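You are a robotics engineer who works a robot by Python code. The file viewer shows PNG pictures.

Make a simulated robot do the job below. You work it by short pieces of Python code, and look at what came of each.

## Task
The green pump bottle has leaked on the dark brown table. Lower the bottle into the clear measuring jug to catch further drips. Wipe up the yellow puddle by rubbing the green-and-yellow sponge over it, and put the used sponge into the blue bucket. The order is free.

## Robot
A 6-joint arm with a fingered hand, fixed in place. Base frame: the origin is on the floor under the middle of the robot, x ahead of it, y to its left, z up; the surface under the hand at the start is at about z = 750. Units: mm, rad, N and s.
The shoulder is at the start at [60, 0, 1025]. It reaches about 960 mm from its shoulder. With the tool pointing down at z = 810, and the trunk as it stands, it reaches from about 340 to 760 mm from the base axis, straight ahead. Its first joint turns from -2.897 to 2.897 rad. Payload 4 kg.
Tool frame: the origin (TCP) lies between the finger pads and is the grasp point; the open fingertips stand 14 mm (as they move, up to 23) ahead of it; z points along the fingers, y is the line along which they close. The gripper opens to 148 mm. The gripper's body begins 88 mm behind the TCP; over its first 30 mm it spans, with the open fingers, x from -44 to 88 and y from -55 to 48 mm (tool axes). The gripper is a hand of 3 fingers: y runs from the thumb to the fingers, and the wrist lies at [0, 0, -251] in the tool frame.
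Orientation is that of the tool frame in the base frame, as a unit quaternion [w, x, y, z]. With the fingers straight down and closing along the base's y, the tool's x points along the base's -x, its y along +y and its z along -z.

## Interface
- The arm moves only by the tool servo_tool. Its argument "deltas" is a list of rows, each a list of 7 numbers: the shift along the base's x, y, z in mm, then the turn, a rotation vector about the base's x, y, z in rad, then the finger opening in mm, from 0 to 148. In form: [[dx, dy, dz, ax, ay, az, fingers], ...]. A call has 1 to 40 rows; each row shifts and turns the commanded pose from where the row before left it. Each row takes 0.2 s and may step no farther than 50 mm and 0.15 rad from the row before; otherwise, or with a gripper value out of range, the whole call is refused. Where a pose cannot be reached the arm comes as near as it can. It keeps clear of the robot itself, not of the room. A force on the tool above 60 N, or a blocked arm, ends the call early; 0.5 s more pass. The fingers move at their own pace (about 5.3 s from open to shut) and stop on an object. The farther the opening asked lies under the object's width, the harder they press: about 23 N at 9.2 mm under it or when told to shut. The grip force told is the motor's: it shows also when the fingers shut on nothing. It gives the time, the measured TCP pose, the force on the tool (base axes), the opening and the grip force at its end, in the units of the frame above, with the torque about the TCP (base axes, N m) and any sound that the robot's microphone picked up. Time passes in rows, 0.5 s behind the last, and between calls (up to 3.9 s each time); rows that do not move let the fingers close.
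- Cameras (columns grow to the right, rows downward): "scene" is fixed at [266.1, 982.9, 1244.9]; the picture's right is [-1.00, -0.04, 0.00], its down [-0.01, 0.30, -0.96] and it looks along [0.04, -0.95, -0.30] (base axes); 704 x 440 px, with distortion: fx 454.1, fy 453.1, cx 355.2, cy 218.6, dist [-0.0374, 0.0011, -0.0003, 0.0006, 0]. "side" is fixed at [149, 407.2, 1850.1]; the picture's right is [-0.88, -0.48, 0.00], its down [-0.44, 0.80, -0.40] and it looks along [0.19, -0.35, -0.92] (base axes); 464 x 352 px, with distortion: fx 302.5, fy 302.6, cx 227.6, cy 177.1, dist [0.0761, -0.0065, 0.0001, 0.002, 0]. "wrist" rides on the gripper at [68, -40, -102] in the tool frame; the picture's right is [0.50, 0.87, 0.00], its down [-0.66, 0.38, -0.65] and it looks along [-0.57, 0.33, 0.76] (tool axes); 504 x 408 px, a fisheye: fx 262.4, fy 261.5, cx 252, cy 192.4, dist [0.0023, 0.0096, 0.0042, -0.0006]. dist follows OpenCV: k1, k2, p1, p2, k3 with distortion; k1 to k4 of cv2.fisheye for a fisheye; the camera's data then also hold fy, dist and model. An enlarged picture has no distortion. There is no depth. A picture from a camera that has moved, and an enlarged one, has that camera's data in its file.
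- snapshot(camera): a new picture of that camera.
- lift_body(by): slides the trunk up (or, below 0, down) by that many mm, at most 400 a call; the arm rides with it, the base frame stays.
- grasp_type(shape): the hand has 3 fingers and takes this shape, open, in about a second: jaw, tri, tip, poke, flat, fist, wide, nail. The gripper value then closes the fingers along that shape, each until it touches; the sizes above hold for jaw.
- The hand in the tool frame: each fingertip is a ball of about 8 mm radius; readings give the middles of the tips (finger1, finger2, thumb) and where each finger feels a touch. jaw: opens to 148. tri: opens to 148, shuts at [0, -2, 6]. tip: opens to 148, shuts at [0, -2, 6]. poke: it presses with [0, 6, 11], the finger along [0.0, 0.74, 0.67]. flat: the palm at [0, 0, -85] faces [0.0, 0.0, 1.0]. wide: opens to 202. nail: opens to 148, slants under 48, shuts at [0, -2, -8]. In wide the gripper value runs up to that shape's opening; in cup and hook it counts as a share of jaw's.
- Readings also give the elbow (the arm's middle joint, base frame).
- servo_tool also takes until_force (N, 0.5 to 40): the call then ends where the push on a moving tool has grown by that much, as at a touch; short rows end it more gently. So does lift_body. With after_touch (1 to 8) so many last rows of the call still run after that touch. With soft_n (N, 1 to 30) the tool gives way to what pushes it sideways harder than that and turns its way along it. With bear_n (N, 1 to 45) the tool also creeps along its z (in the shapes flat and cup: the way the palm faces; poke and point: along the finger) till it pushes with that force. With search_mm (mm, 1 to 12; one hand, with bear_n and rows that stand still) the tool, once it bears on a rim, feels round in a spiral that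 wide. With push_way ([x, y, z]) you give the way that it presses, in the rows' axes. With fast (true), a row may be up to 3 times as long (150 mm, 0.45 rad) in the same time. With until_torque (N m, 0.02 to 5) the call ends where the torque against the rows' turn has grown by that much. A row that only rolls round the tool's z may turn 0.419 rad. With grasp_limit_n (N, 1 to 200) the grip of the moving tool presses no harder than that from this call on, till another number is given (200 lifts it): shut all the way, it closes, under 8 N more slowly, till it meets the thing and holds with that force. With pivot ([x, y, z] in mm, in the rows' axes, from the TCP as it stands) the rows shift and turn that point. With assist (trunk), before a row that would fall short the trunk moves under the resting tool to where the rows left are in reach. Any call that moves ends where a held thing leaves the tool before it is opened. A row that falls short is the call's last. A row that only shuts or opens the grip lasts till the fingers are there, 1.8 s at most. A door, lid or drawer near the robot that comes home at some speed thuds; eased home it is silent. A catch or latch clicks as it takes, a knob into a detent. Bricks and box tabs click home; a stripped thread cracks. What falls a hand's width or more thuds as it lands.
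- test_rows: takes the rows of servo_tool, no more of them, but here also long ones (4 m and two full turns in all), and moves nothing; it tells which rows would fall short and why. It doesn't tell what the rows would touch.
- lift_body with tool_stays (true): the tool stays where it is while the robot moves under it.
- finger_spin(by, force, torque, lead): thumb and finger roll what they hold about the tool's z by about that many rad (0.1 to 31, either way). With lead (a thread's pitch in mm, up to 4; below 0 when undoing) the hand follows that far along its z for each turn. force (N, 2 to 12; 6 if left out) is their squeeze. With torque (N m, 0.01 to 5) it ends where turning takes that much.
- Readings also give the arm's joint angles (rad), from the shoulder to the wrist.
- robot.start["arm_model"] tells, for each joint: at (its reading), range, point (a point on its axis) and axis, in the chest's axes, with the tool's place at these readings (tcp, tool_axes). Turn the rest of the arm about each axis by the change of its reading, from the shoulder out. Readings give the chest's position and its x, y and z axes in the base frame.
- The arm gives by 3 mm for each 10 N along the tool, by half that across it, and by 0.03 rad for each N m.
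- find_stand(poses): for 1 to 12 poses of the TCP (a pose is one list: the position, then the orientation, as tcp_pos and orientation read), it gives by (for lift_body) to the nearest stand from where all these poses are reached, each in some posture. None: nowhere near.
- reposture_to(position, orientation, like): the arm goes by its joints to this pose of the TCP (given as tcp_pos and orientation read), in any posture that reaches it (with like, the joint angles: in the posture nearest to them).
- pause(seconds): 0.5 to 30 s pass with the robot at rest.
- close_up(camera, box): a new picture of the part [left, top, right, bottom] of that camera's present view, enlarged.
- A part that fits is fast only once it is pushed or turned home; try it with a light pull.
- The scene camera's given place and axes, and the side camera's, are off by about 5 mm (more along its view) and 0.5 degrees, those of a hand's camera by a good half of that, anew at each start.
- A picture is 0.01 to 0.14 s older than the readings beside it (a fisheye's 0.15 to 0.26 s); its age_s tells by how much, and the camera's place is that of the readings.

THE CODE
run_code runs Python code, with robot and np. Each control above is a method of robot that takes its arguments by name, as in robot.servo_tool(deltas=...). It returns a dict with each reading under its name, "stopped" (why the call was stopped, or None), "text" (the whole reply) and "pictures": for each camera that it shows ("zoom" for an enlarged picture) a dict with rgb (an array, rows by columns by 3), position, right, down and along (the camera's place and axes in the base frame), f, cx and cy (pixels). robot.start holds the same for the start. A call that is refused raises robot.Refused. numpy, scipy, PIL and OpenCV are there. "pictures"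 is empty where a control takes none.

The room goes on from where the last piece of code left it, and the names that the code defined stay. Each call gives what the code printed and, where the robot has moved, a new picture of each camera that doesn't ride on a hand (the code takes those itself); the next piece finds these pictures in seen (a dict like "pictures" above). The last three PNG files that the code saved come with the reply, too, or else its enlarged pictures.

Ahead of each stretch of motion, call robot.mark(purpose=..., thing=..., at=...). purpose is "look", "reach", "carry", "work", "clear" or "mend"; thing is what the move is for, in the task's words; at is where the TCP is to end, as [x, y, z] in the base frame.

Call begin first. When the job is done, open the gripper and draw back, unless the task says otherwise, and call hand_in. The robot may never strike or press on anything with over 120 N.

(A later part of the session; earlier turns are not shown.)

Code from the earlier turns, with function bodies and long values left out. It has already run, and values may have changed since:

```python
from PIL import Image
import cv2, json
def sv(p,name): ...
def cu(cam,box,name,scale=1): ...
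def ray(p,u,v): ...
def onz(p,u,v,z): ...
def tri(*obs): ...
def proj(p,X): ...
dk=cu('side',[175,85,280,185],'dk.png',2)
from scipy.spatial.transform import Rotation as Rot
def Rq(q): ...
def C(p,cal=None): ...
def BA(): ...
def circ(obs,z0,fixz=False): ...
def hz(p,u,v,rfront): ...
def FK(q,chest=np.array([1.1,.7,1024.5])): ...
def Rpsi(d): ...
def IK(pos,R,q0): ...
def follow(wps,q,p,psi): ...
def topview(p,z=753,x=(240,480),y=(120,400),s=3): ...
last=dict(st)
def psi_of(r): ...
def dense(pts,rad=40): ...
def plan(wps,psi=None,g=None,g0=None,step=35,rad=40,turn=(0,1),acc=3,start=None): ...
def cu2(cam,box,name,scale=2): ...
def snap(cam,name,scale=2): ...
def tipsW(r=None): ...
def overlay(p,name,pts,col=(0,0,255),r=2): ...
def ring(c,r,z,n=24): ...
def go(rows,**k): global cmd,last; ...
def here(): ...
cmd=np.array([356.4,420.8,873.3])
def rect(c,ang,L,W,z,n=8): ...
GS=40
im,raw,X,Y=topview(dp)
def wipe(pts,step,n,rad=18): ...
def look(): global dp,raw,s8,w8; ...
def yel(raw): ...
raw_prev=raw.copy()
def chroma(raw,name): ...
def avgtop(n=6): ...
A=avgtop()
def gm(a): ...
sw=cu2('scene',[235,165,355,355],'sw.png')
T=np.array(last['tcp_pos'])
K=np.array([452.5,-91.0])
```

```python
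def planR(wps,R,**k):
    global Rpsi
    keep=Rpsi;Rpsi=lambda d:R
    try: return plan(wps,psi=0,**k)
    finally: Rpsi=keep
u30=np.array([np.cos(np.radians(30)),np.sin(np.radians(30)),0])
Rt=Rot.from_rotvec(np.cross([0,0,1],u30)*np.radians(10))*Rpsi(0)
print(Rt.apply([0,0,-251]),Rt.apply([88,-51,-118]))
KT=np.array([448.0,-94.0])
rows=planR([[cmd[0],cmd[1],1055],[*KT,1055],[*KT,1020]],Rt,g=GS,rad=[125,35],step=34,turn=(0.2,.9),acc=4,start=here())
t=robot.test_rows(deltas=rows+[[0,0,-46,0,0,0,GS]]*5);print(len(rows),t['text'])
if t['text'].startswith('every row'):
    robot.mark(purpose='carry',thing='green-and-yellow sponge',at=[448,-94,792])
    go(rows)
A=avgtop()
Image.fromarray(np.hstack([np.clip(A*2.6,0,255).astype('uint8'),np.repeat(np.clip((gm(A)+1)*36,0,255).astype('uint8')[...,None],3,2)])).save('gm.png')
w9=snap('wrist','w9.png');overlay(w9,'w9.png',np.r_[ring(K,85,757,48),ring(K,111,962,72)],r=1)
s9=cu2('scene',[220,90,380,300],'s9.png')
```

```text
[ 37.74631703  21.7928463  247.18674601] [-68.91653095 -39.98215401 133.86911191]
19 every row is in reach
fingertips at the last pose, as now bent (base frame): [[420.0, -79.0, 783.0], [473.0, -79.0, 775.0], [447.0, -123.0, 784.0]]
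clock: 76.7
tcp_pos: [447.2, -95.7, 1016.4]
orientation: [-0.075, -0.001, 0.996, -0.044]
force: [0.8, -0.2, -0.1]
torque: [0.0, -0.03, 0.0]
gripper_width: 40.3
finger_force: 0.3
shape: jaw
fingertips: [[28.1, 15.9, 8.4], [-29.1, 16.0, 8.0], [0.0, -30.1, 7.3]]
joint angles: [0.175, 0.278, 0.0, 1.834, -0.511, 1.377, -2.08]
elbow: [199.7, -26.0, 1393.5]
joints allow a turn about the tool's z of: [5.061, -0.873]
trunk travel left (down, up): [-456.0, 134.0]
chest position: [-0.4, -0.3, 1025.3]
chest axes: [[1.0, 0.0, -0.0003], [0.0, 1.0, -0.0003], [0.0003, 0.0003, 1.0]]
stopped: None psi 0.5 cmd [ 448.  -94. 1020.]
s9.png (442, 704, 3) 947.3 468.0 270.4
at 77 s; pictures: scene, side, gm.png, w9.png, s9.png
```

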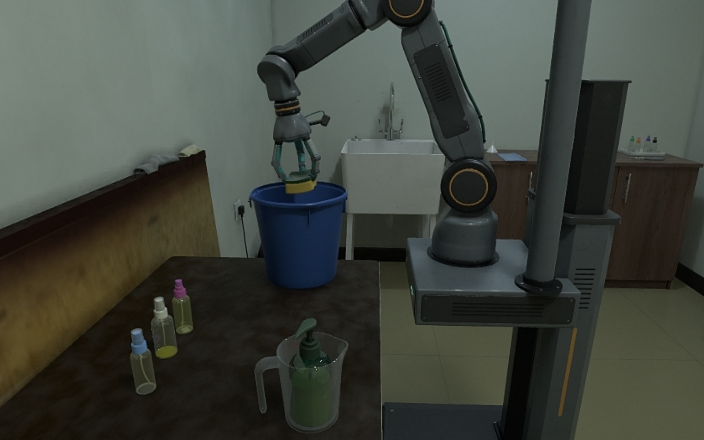

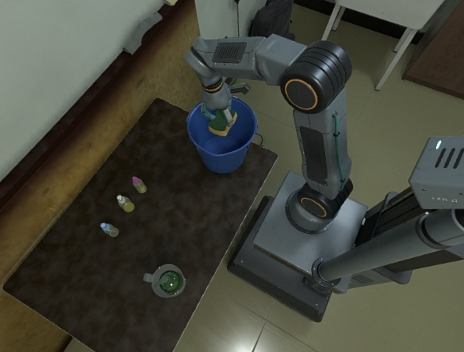

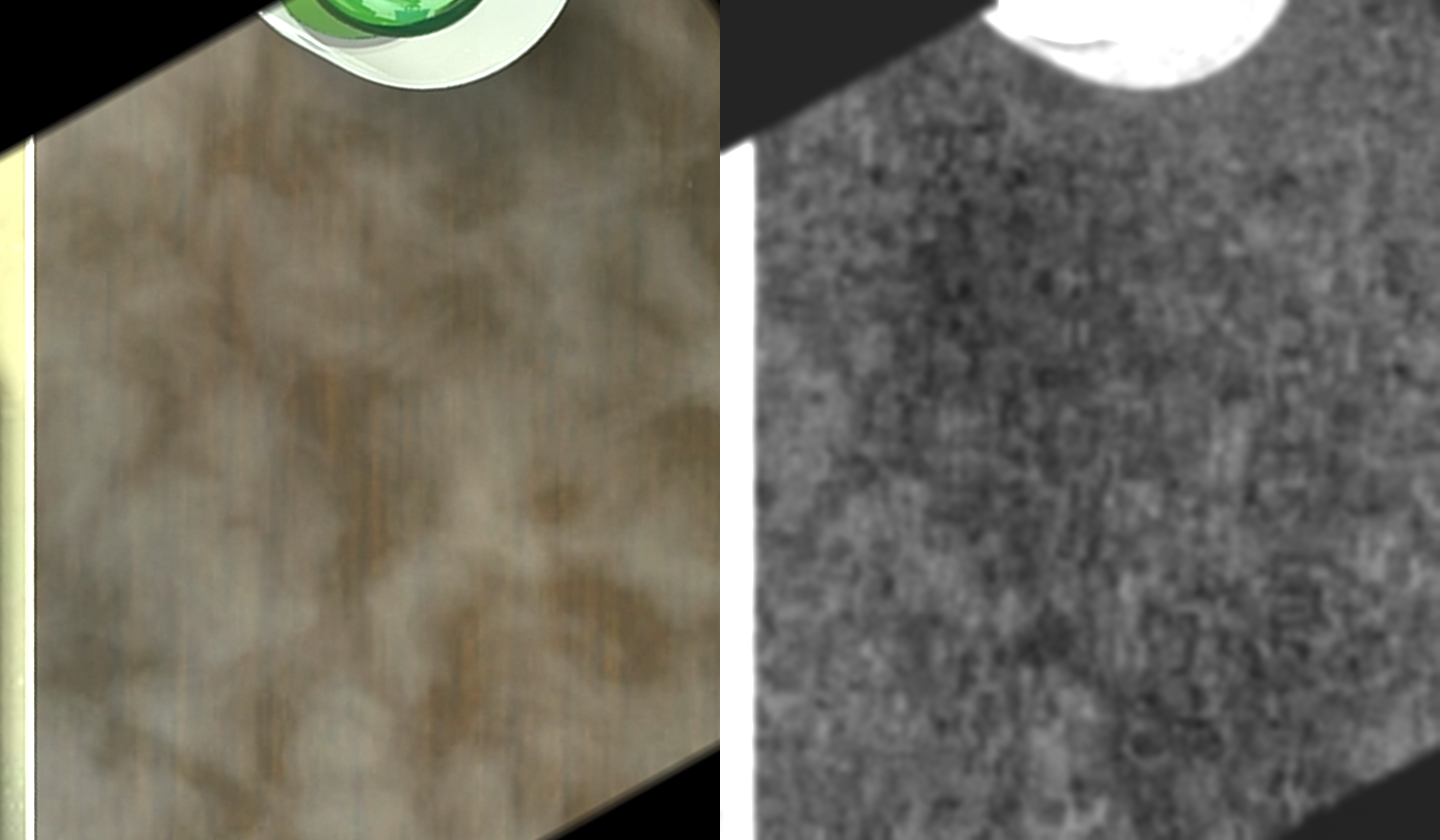

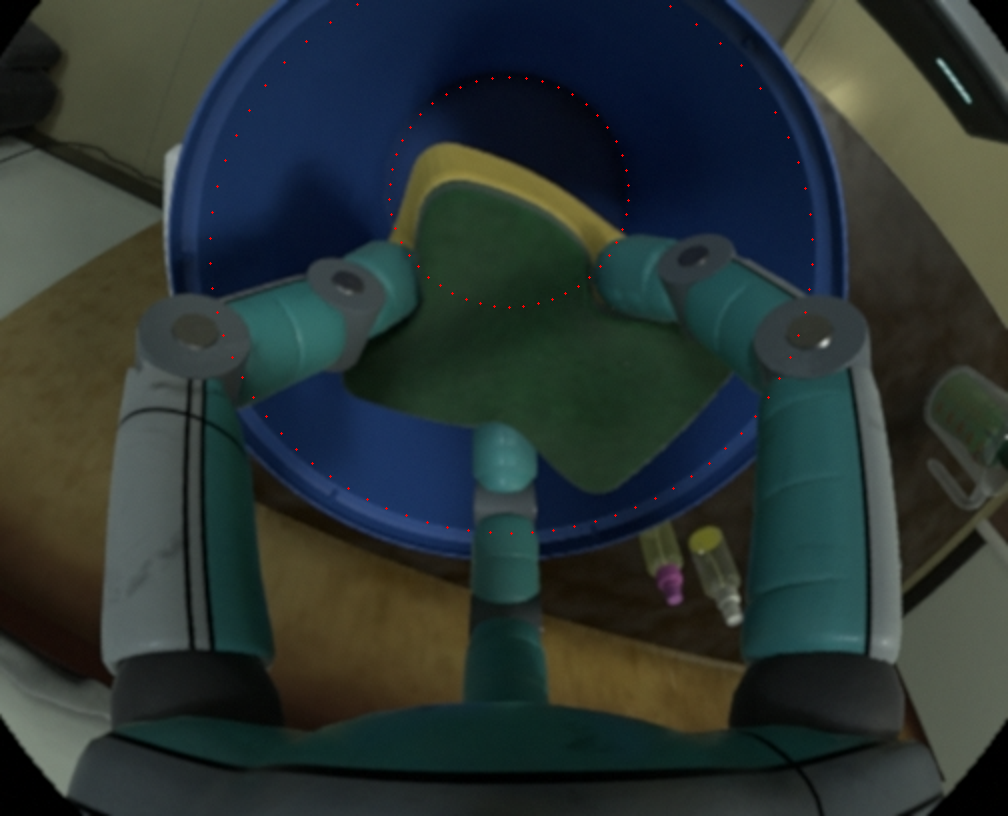

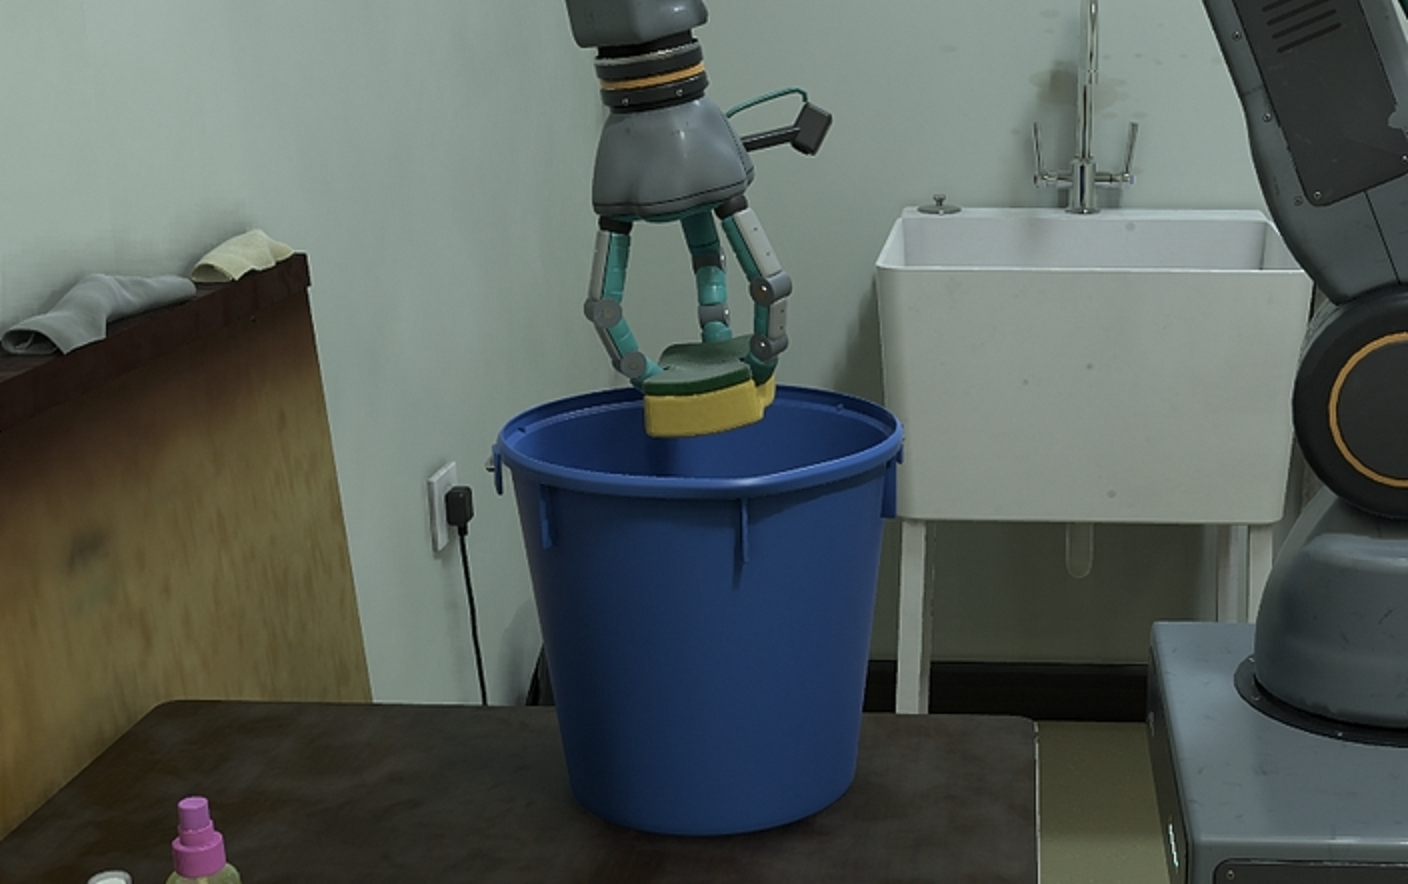

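```python
go(plan([[449,-93,815]],g=GS,step=26,acc=3,start=here()))
if not last['stopped']:
    go([[0,0,-4,0,0,0,GS]]*3+[[0,0,-2.5,0,0,0,GS]]*6,until_force=2.5)
w10=snap('wrist','w10.png');overlay(w10,'w10.png',np.r_[ring(K,85,757,48)],r=1)
s10=cu2('scene',[220,120,380,300],'s10.png')
d10=cu2('side',[175,85,280,185],'d10.png')
```

```text
clock: 79.2
tcp_pos: [449.5, -93.3, 812.7]
orientation: [-0.075, 0.0, 0.996, -0.044]
force: [-0.3, -0.1, -0.1]
torque: [0.01, -0.01, 0.0]
gripper_width: 40.3
finger_force: 0.5
shape: jaw
fingertips: [[28.1, 15.9, 8.4], [-29.1, 16.0, 8.0], [0.0, -30.1, 7.3]]
joint angles: [0.168, 0.621, 0.0, 2.056, -0.377, 0.705, -1.751]
elbow: [315.0, -43.3, 1318.7]
joints allow a turn about the tool's z of: [4.712, -1.222]
trunk travel left (down, up): [-456.0, 134.0]
chest position: [0.2, -0.7, 1024.1]
chest axes: [[1.0, 0.0, -0.0005], [0.0, 1.0, -0.0002], [0.0005, 0.0002, 1.0]]
stopped: None psi 0.4 cmd [449. -93. 815.]
clock: 81.9
tcp_pos: [448.9, -95.0, 788.7]
orientation: [-0.074, 0.0, 0.996, -0.044]
force: [-0.3, 0.3, 1.0]
torque: [-0.01, 0.0, -0.01]
gripper_width: 40.4
finger_force: 1.3
shape: jaw
fingertips: [[28.1, 15.9, 8.4], [-28.1, 15.5, 6.6], [-0.1, -31.1, 7.5]]
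joint angles: [0.171, 0.675, 0.0, 2.061, -0.377, 0.635, -1.714]
elbow: [332.4, -46.5, 1311.5]
joints allow a turn about the tool's z of: [4.712, -1.222]
trunk travel left (down, up): [-456.0, 134.0]
chest position: [0.1, -0.7, 1024.1]
chest axes: [[1.0, 0.0, -0.0005], [0.0, 1.0, -0.0002], [0.0005, 0.0002, 1.0]]
stopped in row 9: the force on the tool changed by as much as was asked; the commanded pose now lies on the row's line, as far along as the tool got
stopped: stopped in row 9: the force on the tool changed by as much as was asked; the commanded pose now lies on the row's line, as far along as the tool got psi 0.4 cmd [448.9 -95.  788.7]
s10.png (442, 704, 3) 1105.5 487.2 241.8
d10.png (354, 464, 3) 1079.4 232.5 326.2
at 82 s; pictures: scene, side, w10.png, s10.png, d10.png
```

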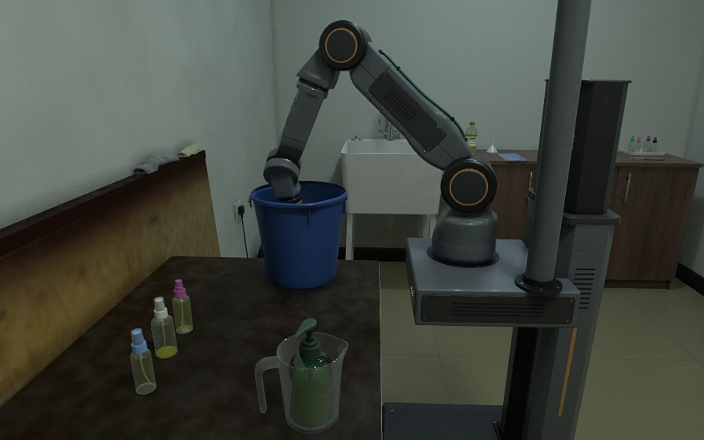

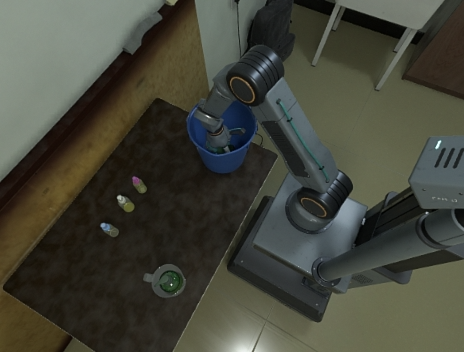

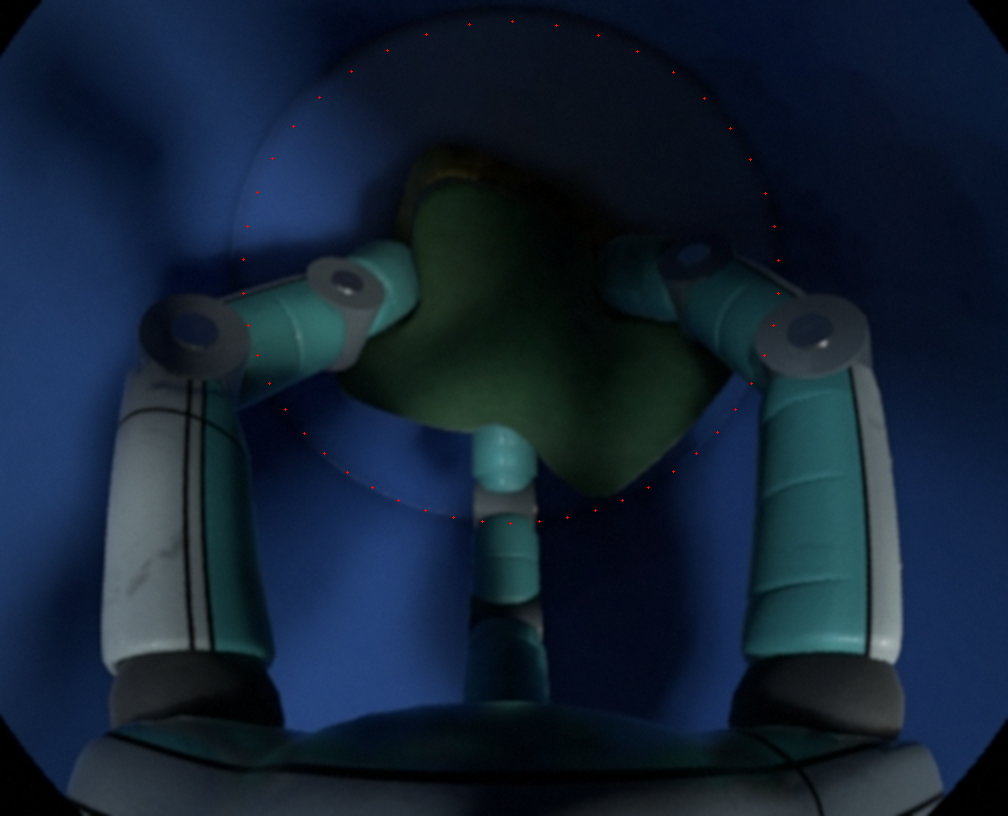

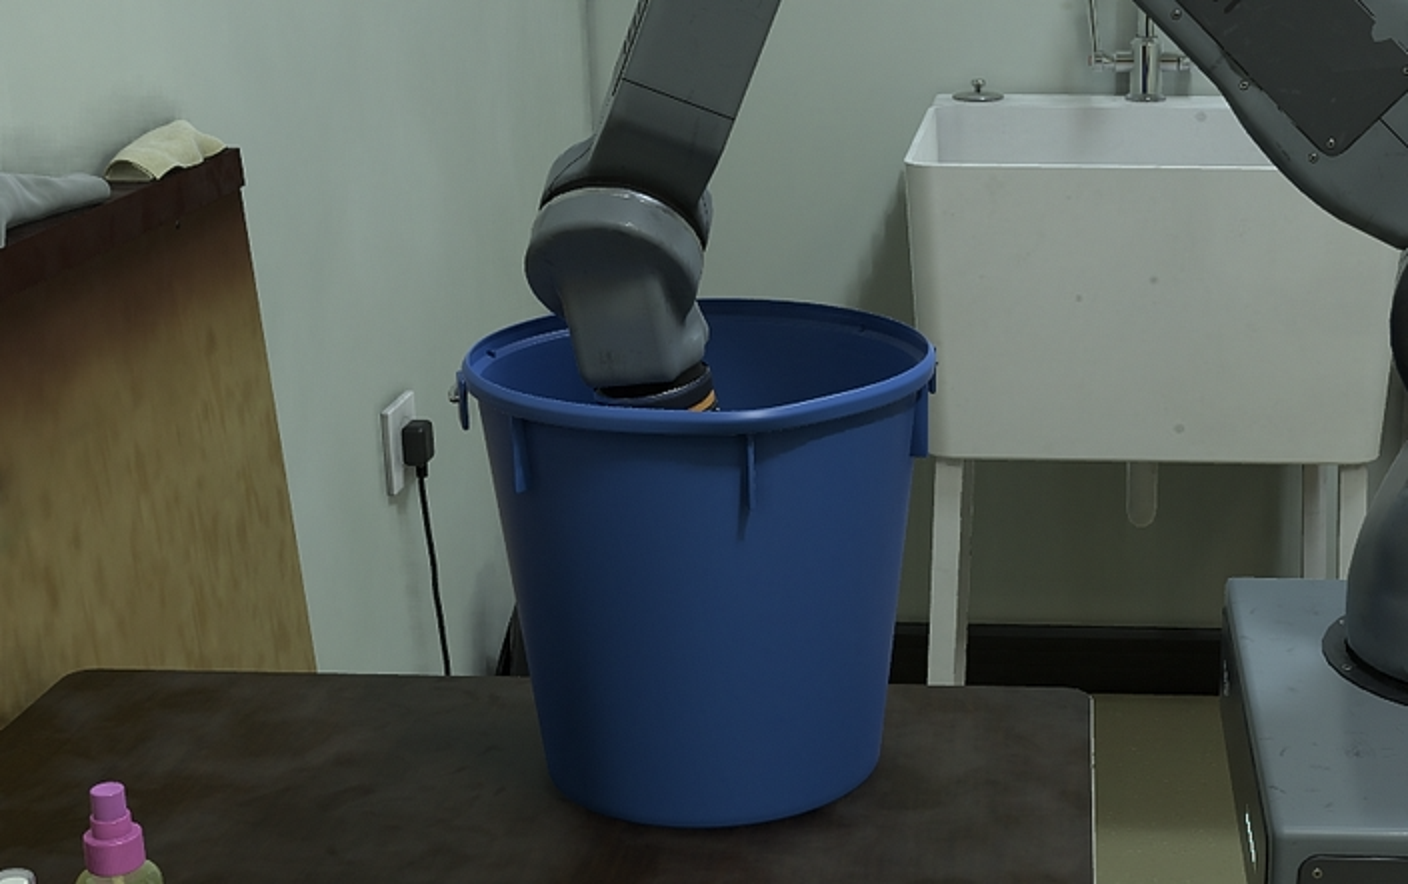

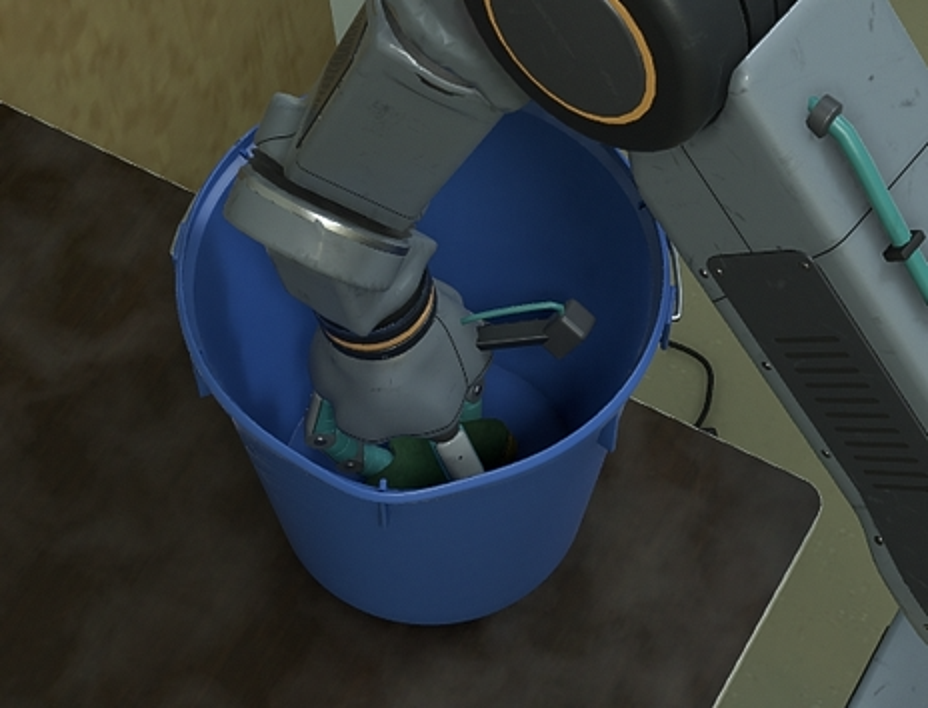

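```python
cmd=np.array([449,-93,790.5])
robot.mark(purpose='clear',thing='green-and-yellow sponge',at=[449,-93,1100])
go([[0,0,0,0,0,0,88]])
w11=snap('wrist','w11.png',1)
if not last['stopped'] and last['gripper_width']>80:
    rows=plan([[449,-93,1100]],g=88,step=30,acc=4,start=here())
    z=cmd[2]
    for r_ in rows:
        z+=r_[2]
        if z>1000:r_[6]=120
    go(rows)
w12=snap('wrist','w12.png')
d12=cu2('side',[80,85,290,320],'d12.png')
s12=cu2('scene',[110,170,390,440],'s12.png')
```

```text
clock: 83.1
tcp_pos: [449.0, -95.0, 788.4]
orientation: [-0.075, -0.001, 0.996, -0.044]
force: [-1.0, -0.8, -0.5]
mean force: [0.08, -0.39, 0.53]
torque: [-0.01, 0.0, 0.0]
gripper_width: 89.0
finger_force: 0.1
shape: jaw
fingertips: [[46.2, 26.1, 6.0], [-45.0, 26.1, 6.0], [0.2, -52.0, 6.7]]
joint angles: [0.171, 0.677, 0.0, 2.059, -0.377, 0.635, -1.712]
elbow: [330.8, -45.6, 1304.5]
joints allow a turn about the tool's z of: [4.712, -1.222]
trunk travel left (down, up): [-456.0, 134.0]
chest position: [0.2, -0.7, 1024.1]
chest axes: [[1.0, 0.0, -0.0005], [0.0, 1.0, -0.0002], [0.0005, 0.0002, 1.0]]
stopped: None psi 0.5 cmd [449.  -93.  790.5]
clock: 86.5
tcp_pos: [448.8, -96.3, 1096.2]
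orientation: [-0.074, -0.001, 0.996, -0.045]
force: [0.2, 0.2, -0.8]
torque: [0.01, 0.01, -0.01]
gripper_width: 118.0
finger_force: 0.0
shape: jaw
fingertips: [[58.5, 34.8, 6.4], [-59.1, 33.4, 6.6], [-0.5, -68.4, 6.3]]
joint angles: [0.175, 0.22, 0.0, 1.646, -0.627, 1.689, -2.232]
elbow: [177.6, -21.4, 1398.6]
joints allow a turn about the tool's z of: [5.236, -0.698]
trunk travel left (down, up): [-456.0, 134.0]
chest position: [-0.2, -0.6, 1024.1]
chest axes: [[1.0, 0.0, -0.0002], [0.0, 1.0, -0.0003], [0.0002, 0.0003, 1.0]]
stopped: None psi 0.5 cmd [ 449.  -93. 1100.]
d12.png (354, 464, 3) 462.6 295.6 139.6
s12.png (442, 704, 3) 726.2 524.4 78.7
at 86 s; pictures: scene, side, w12.png, d12.png, s12.png
```

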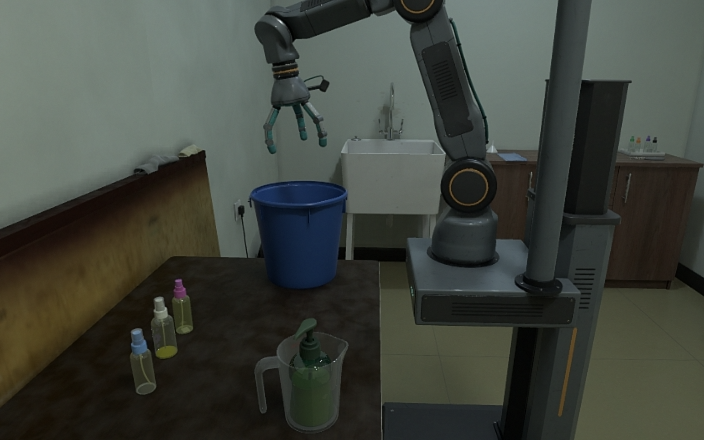

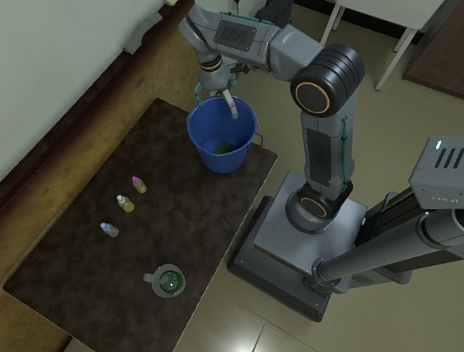

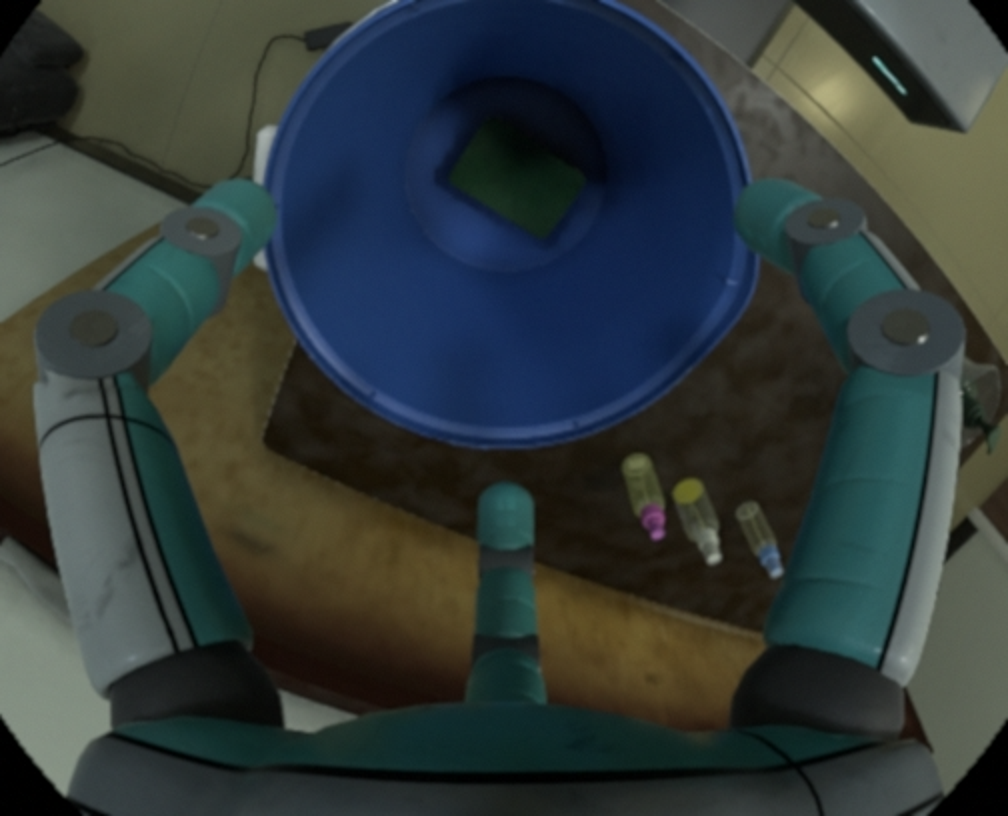

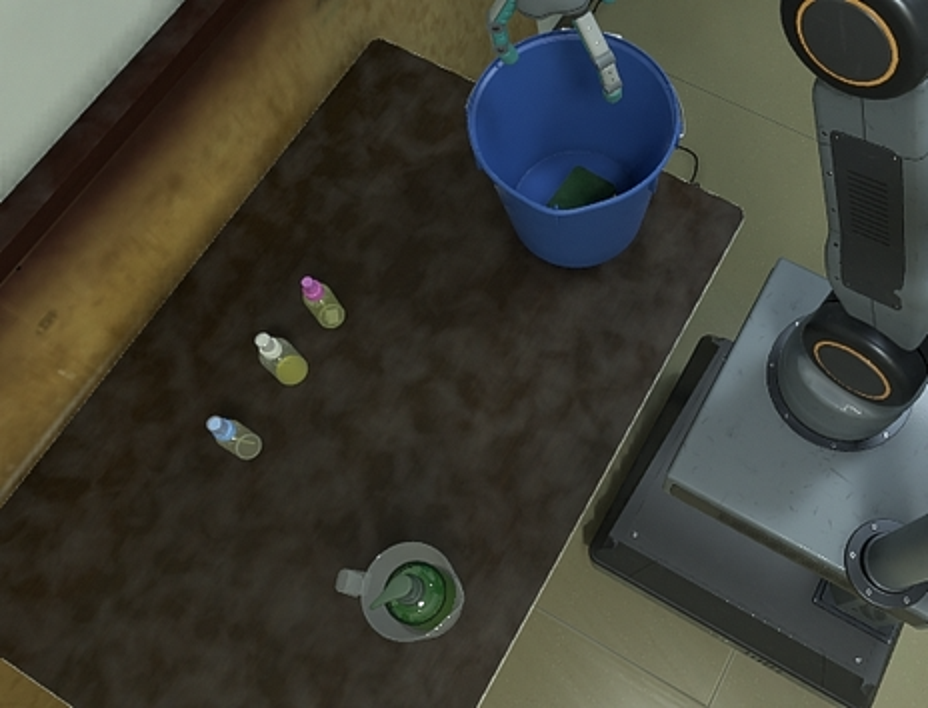

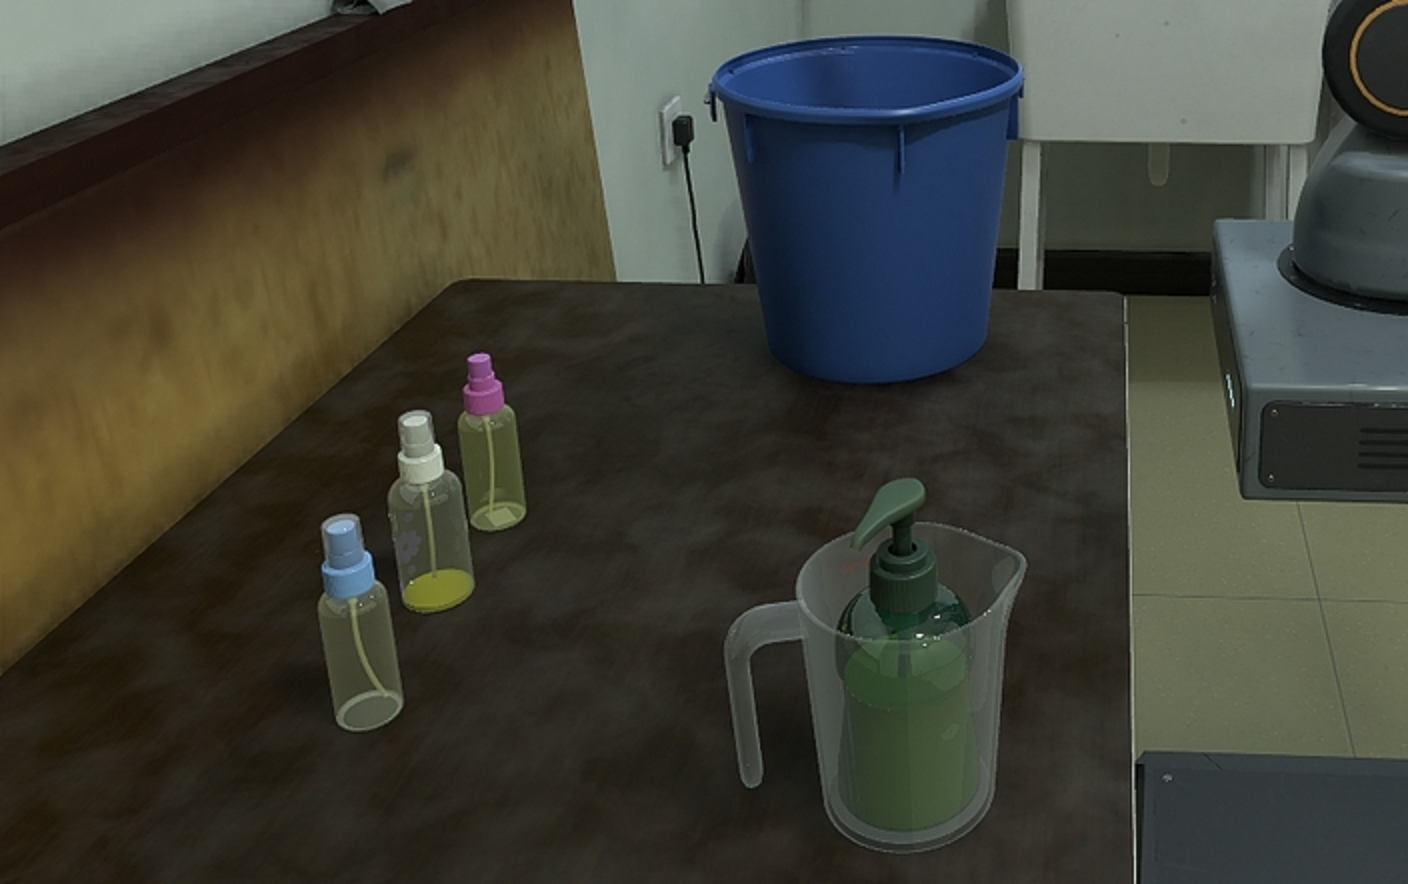

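Request:
hand_in()

```text
Handed in.
```

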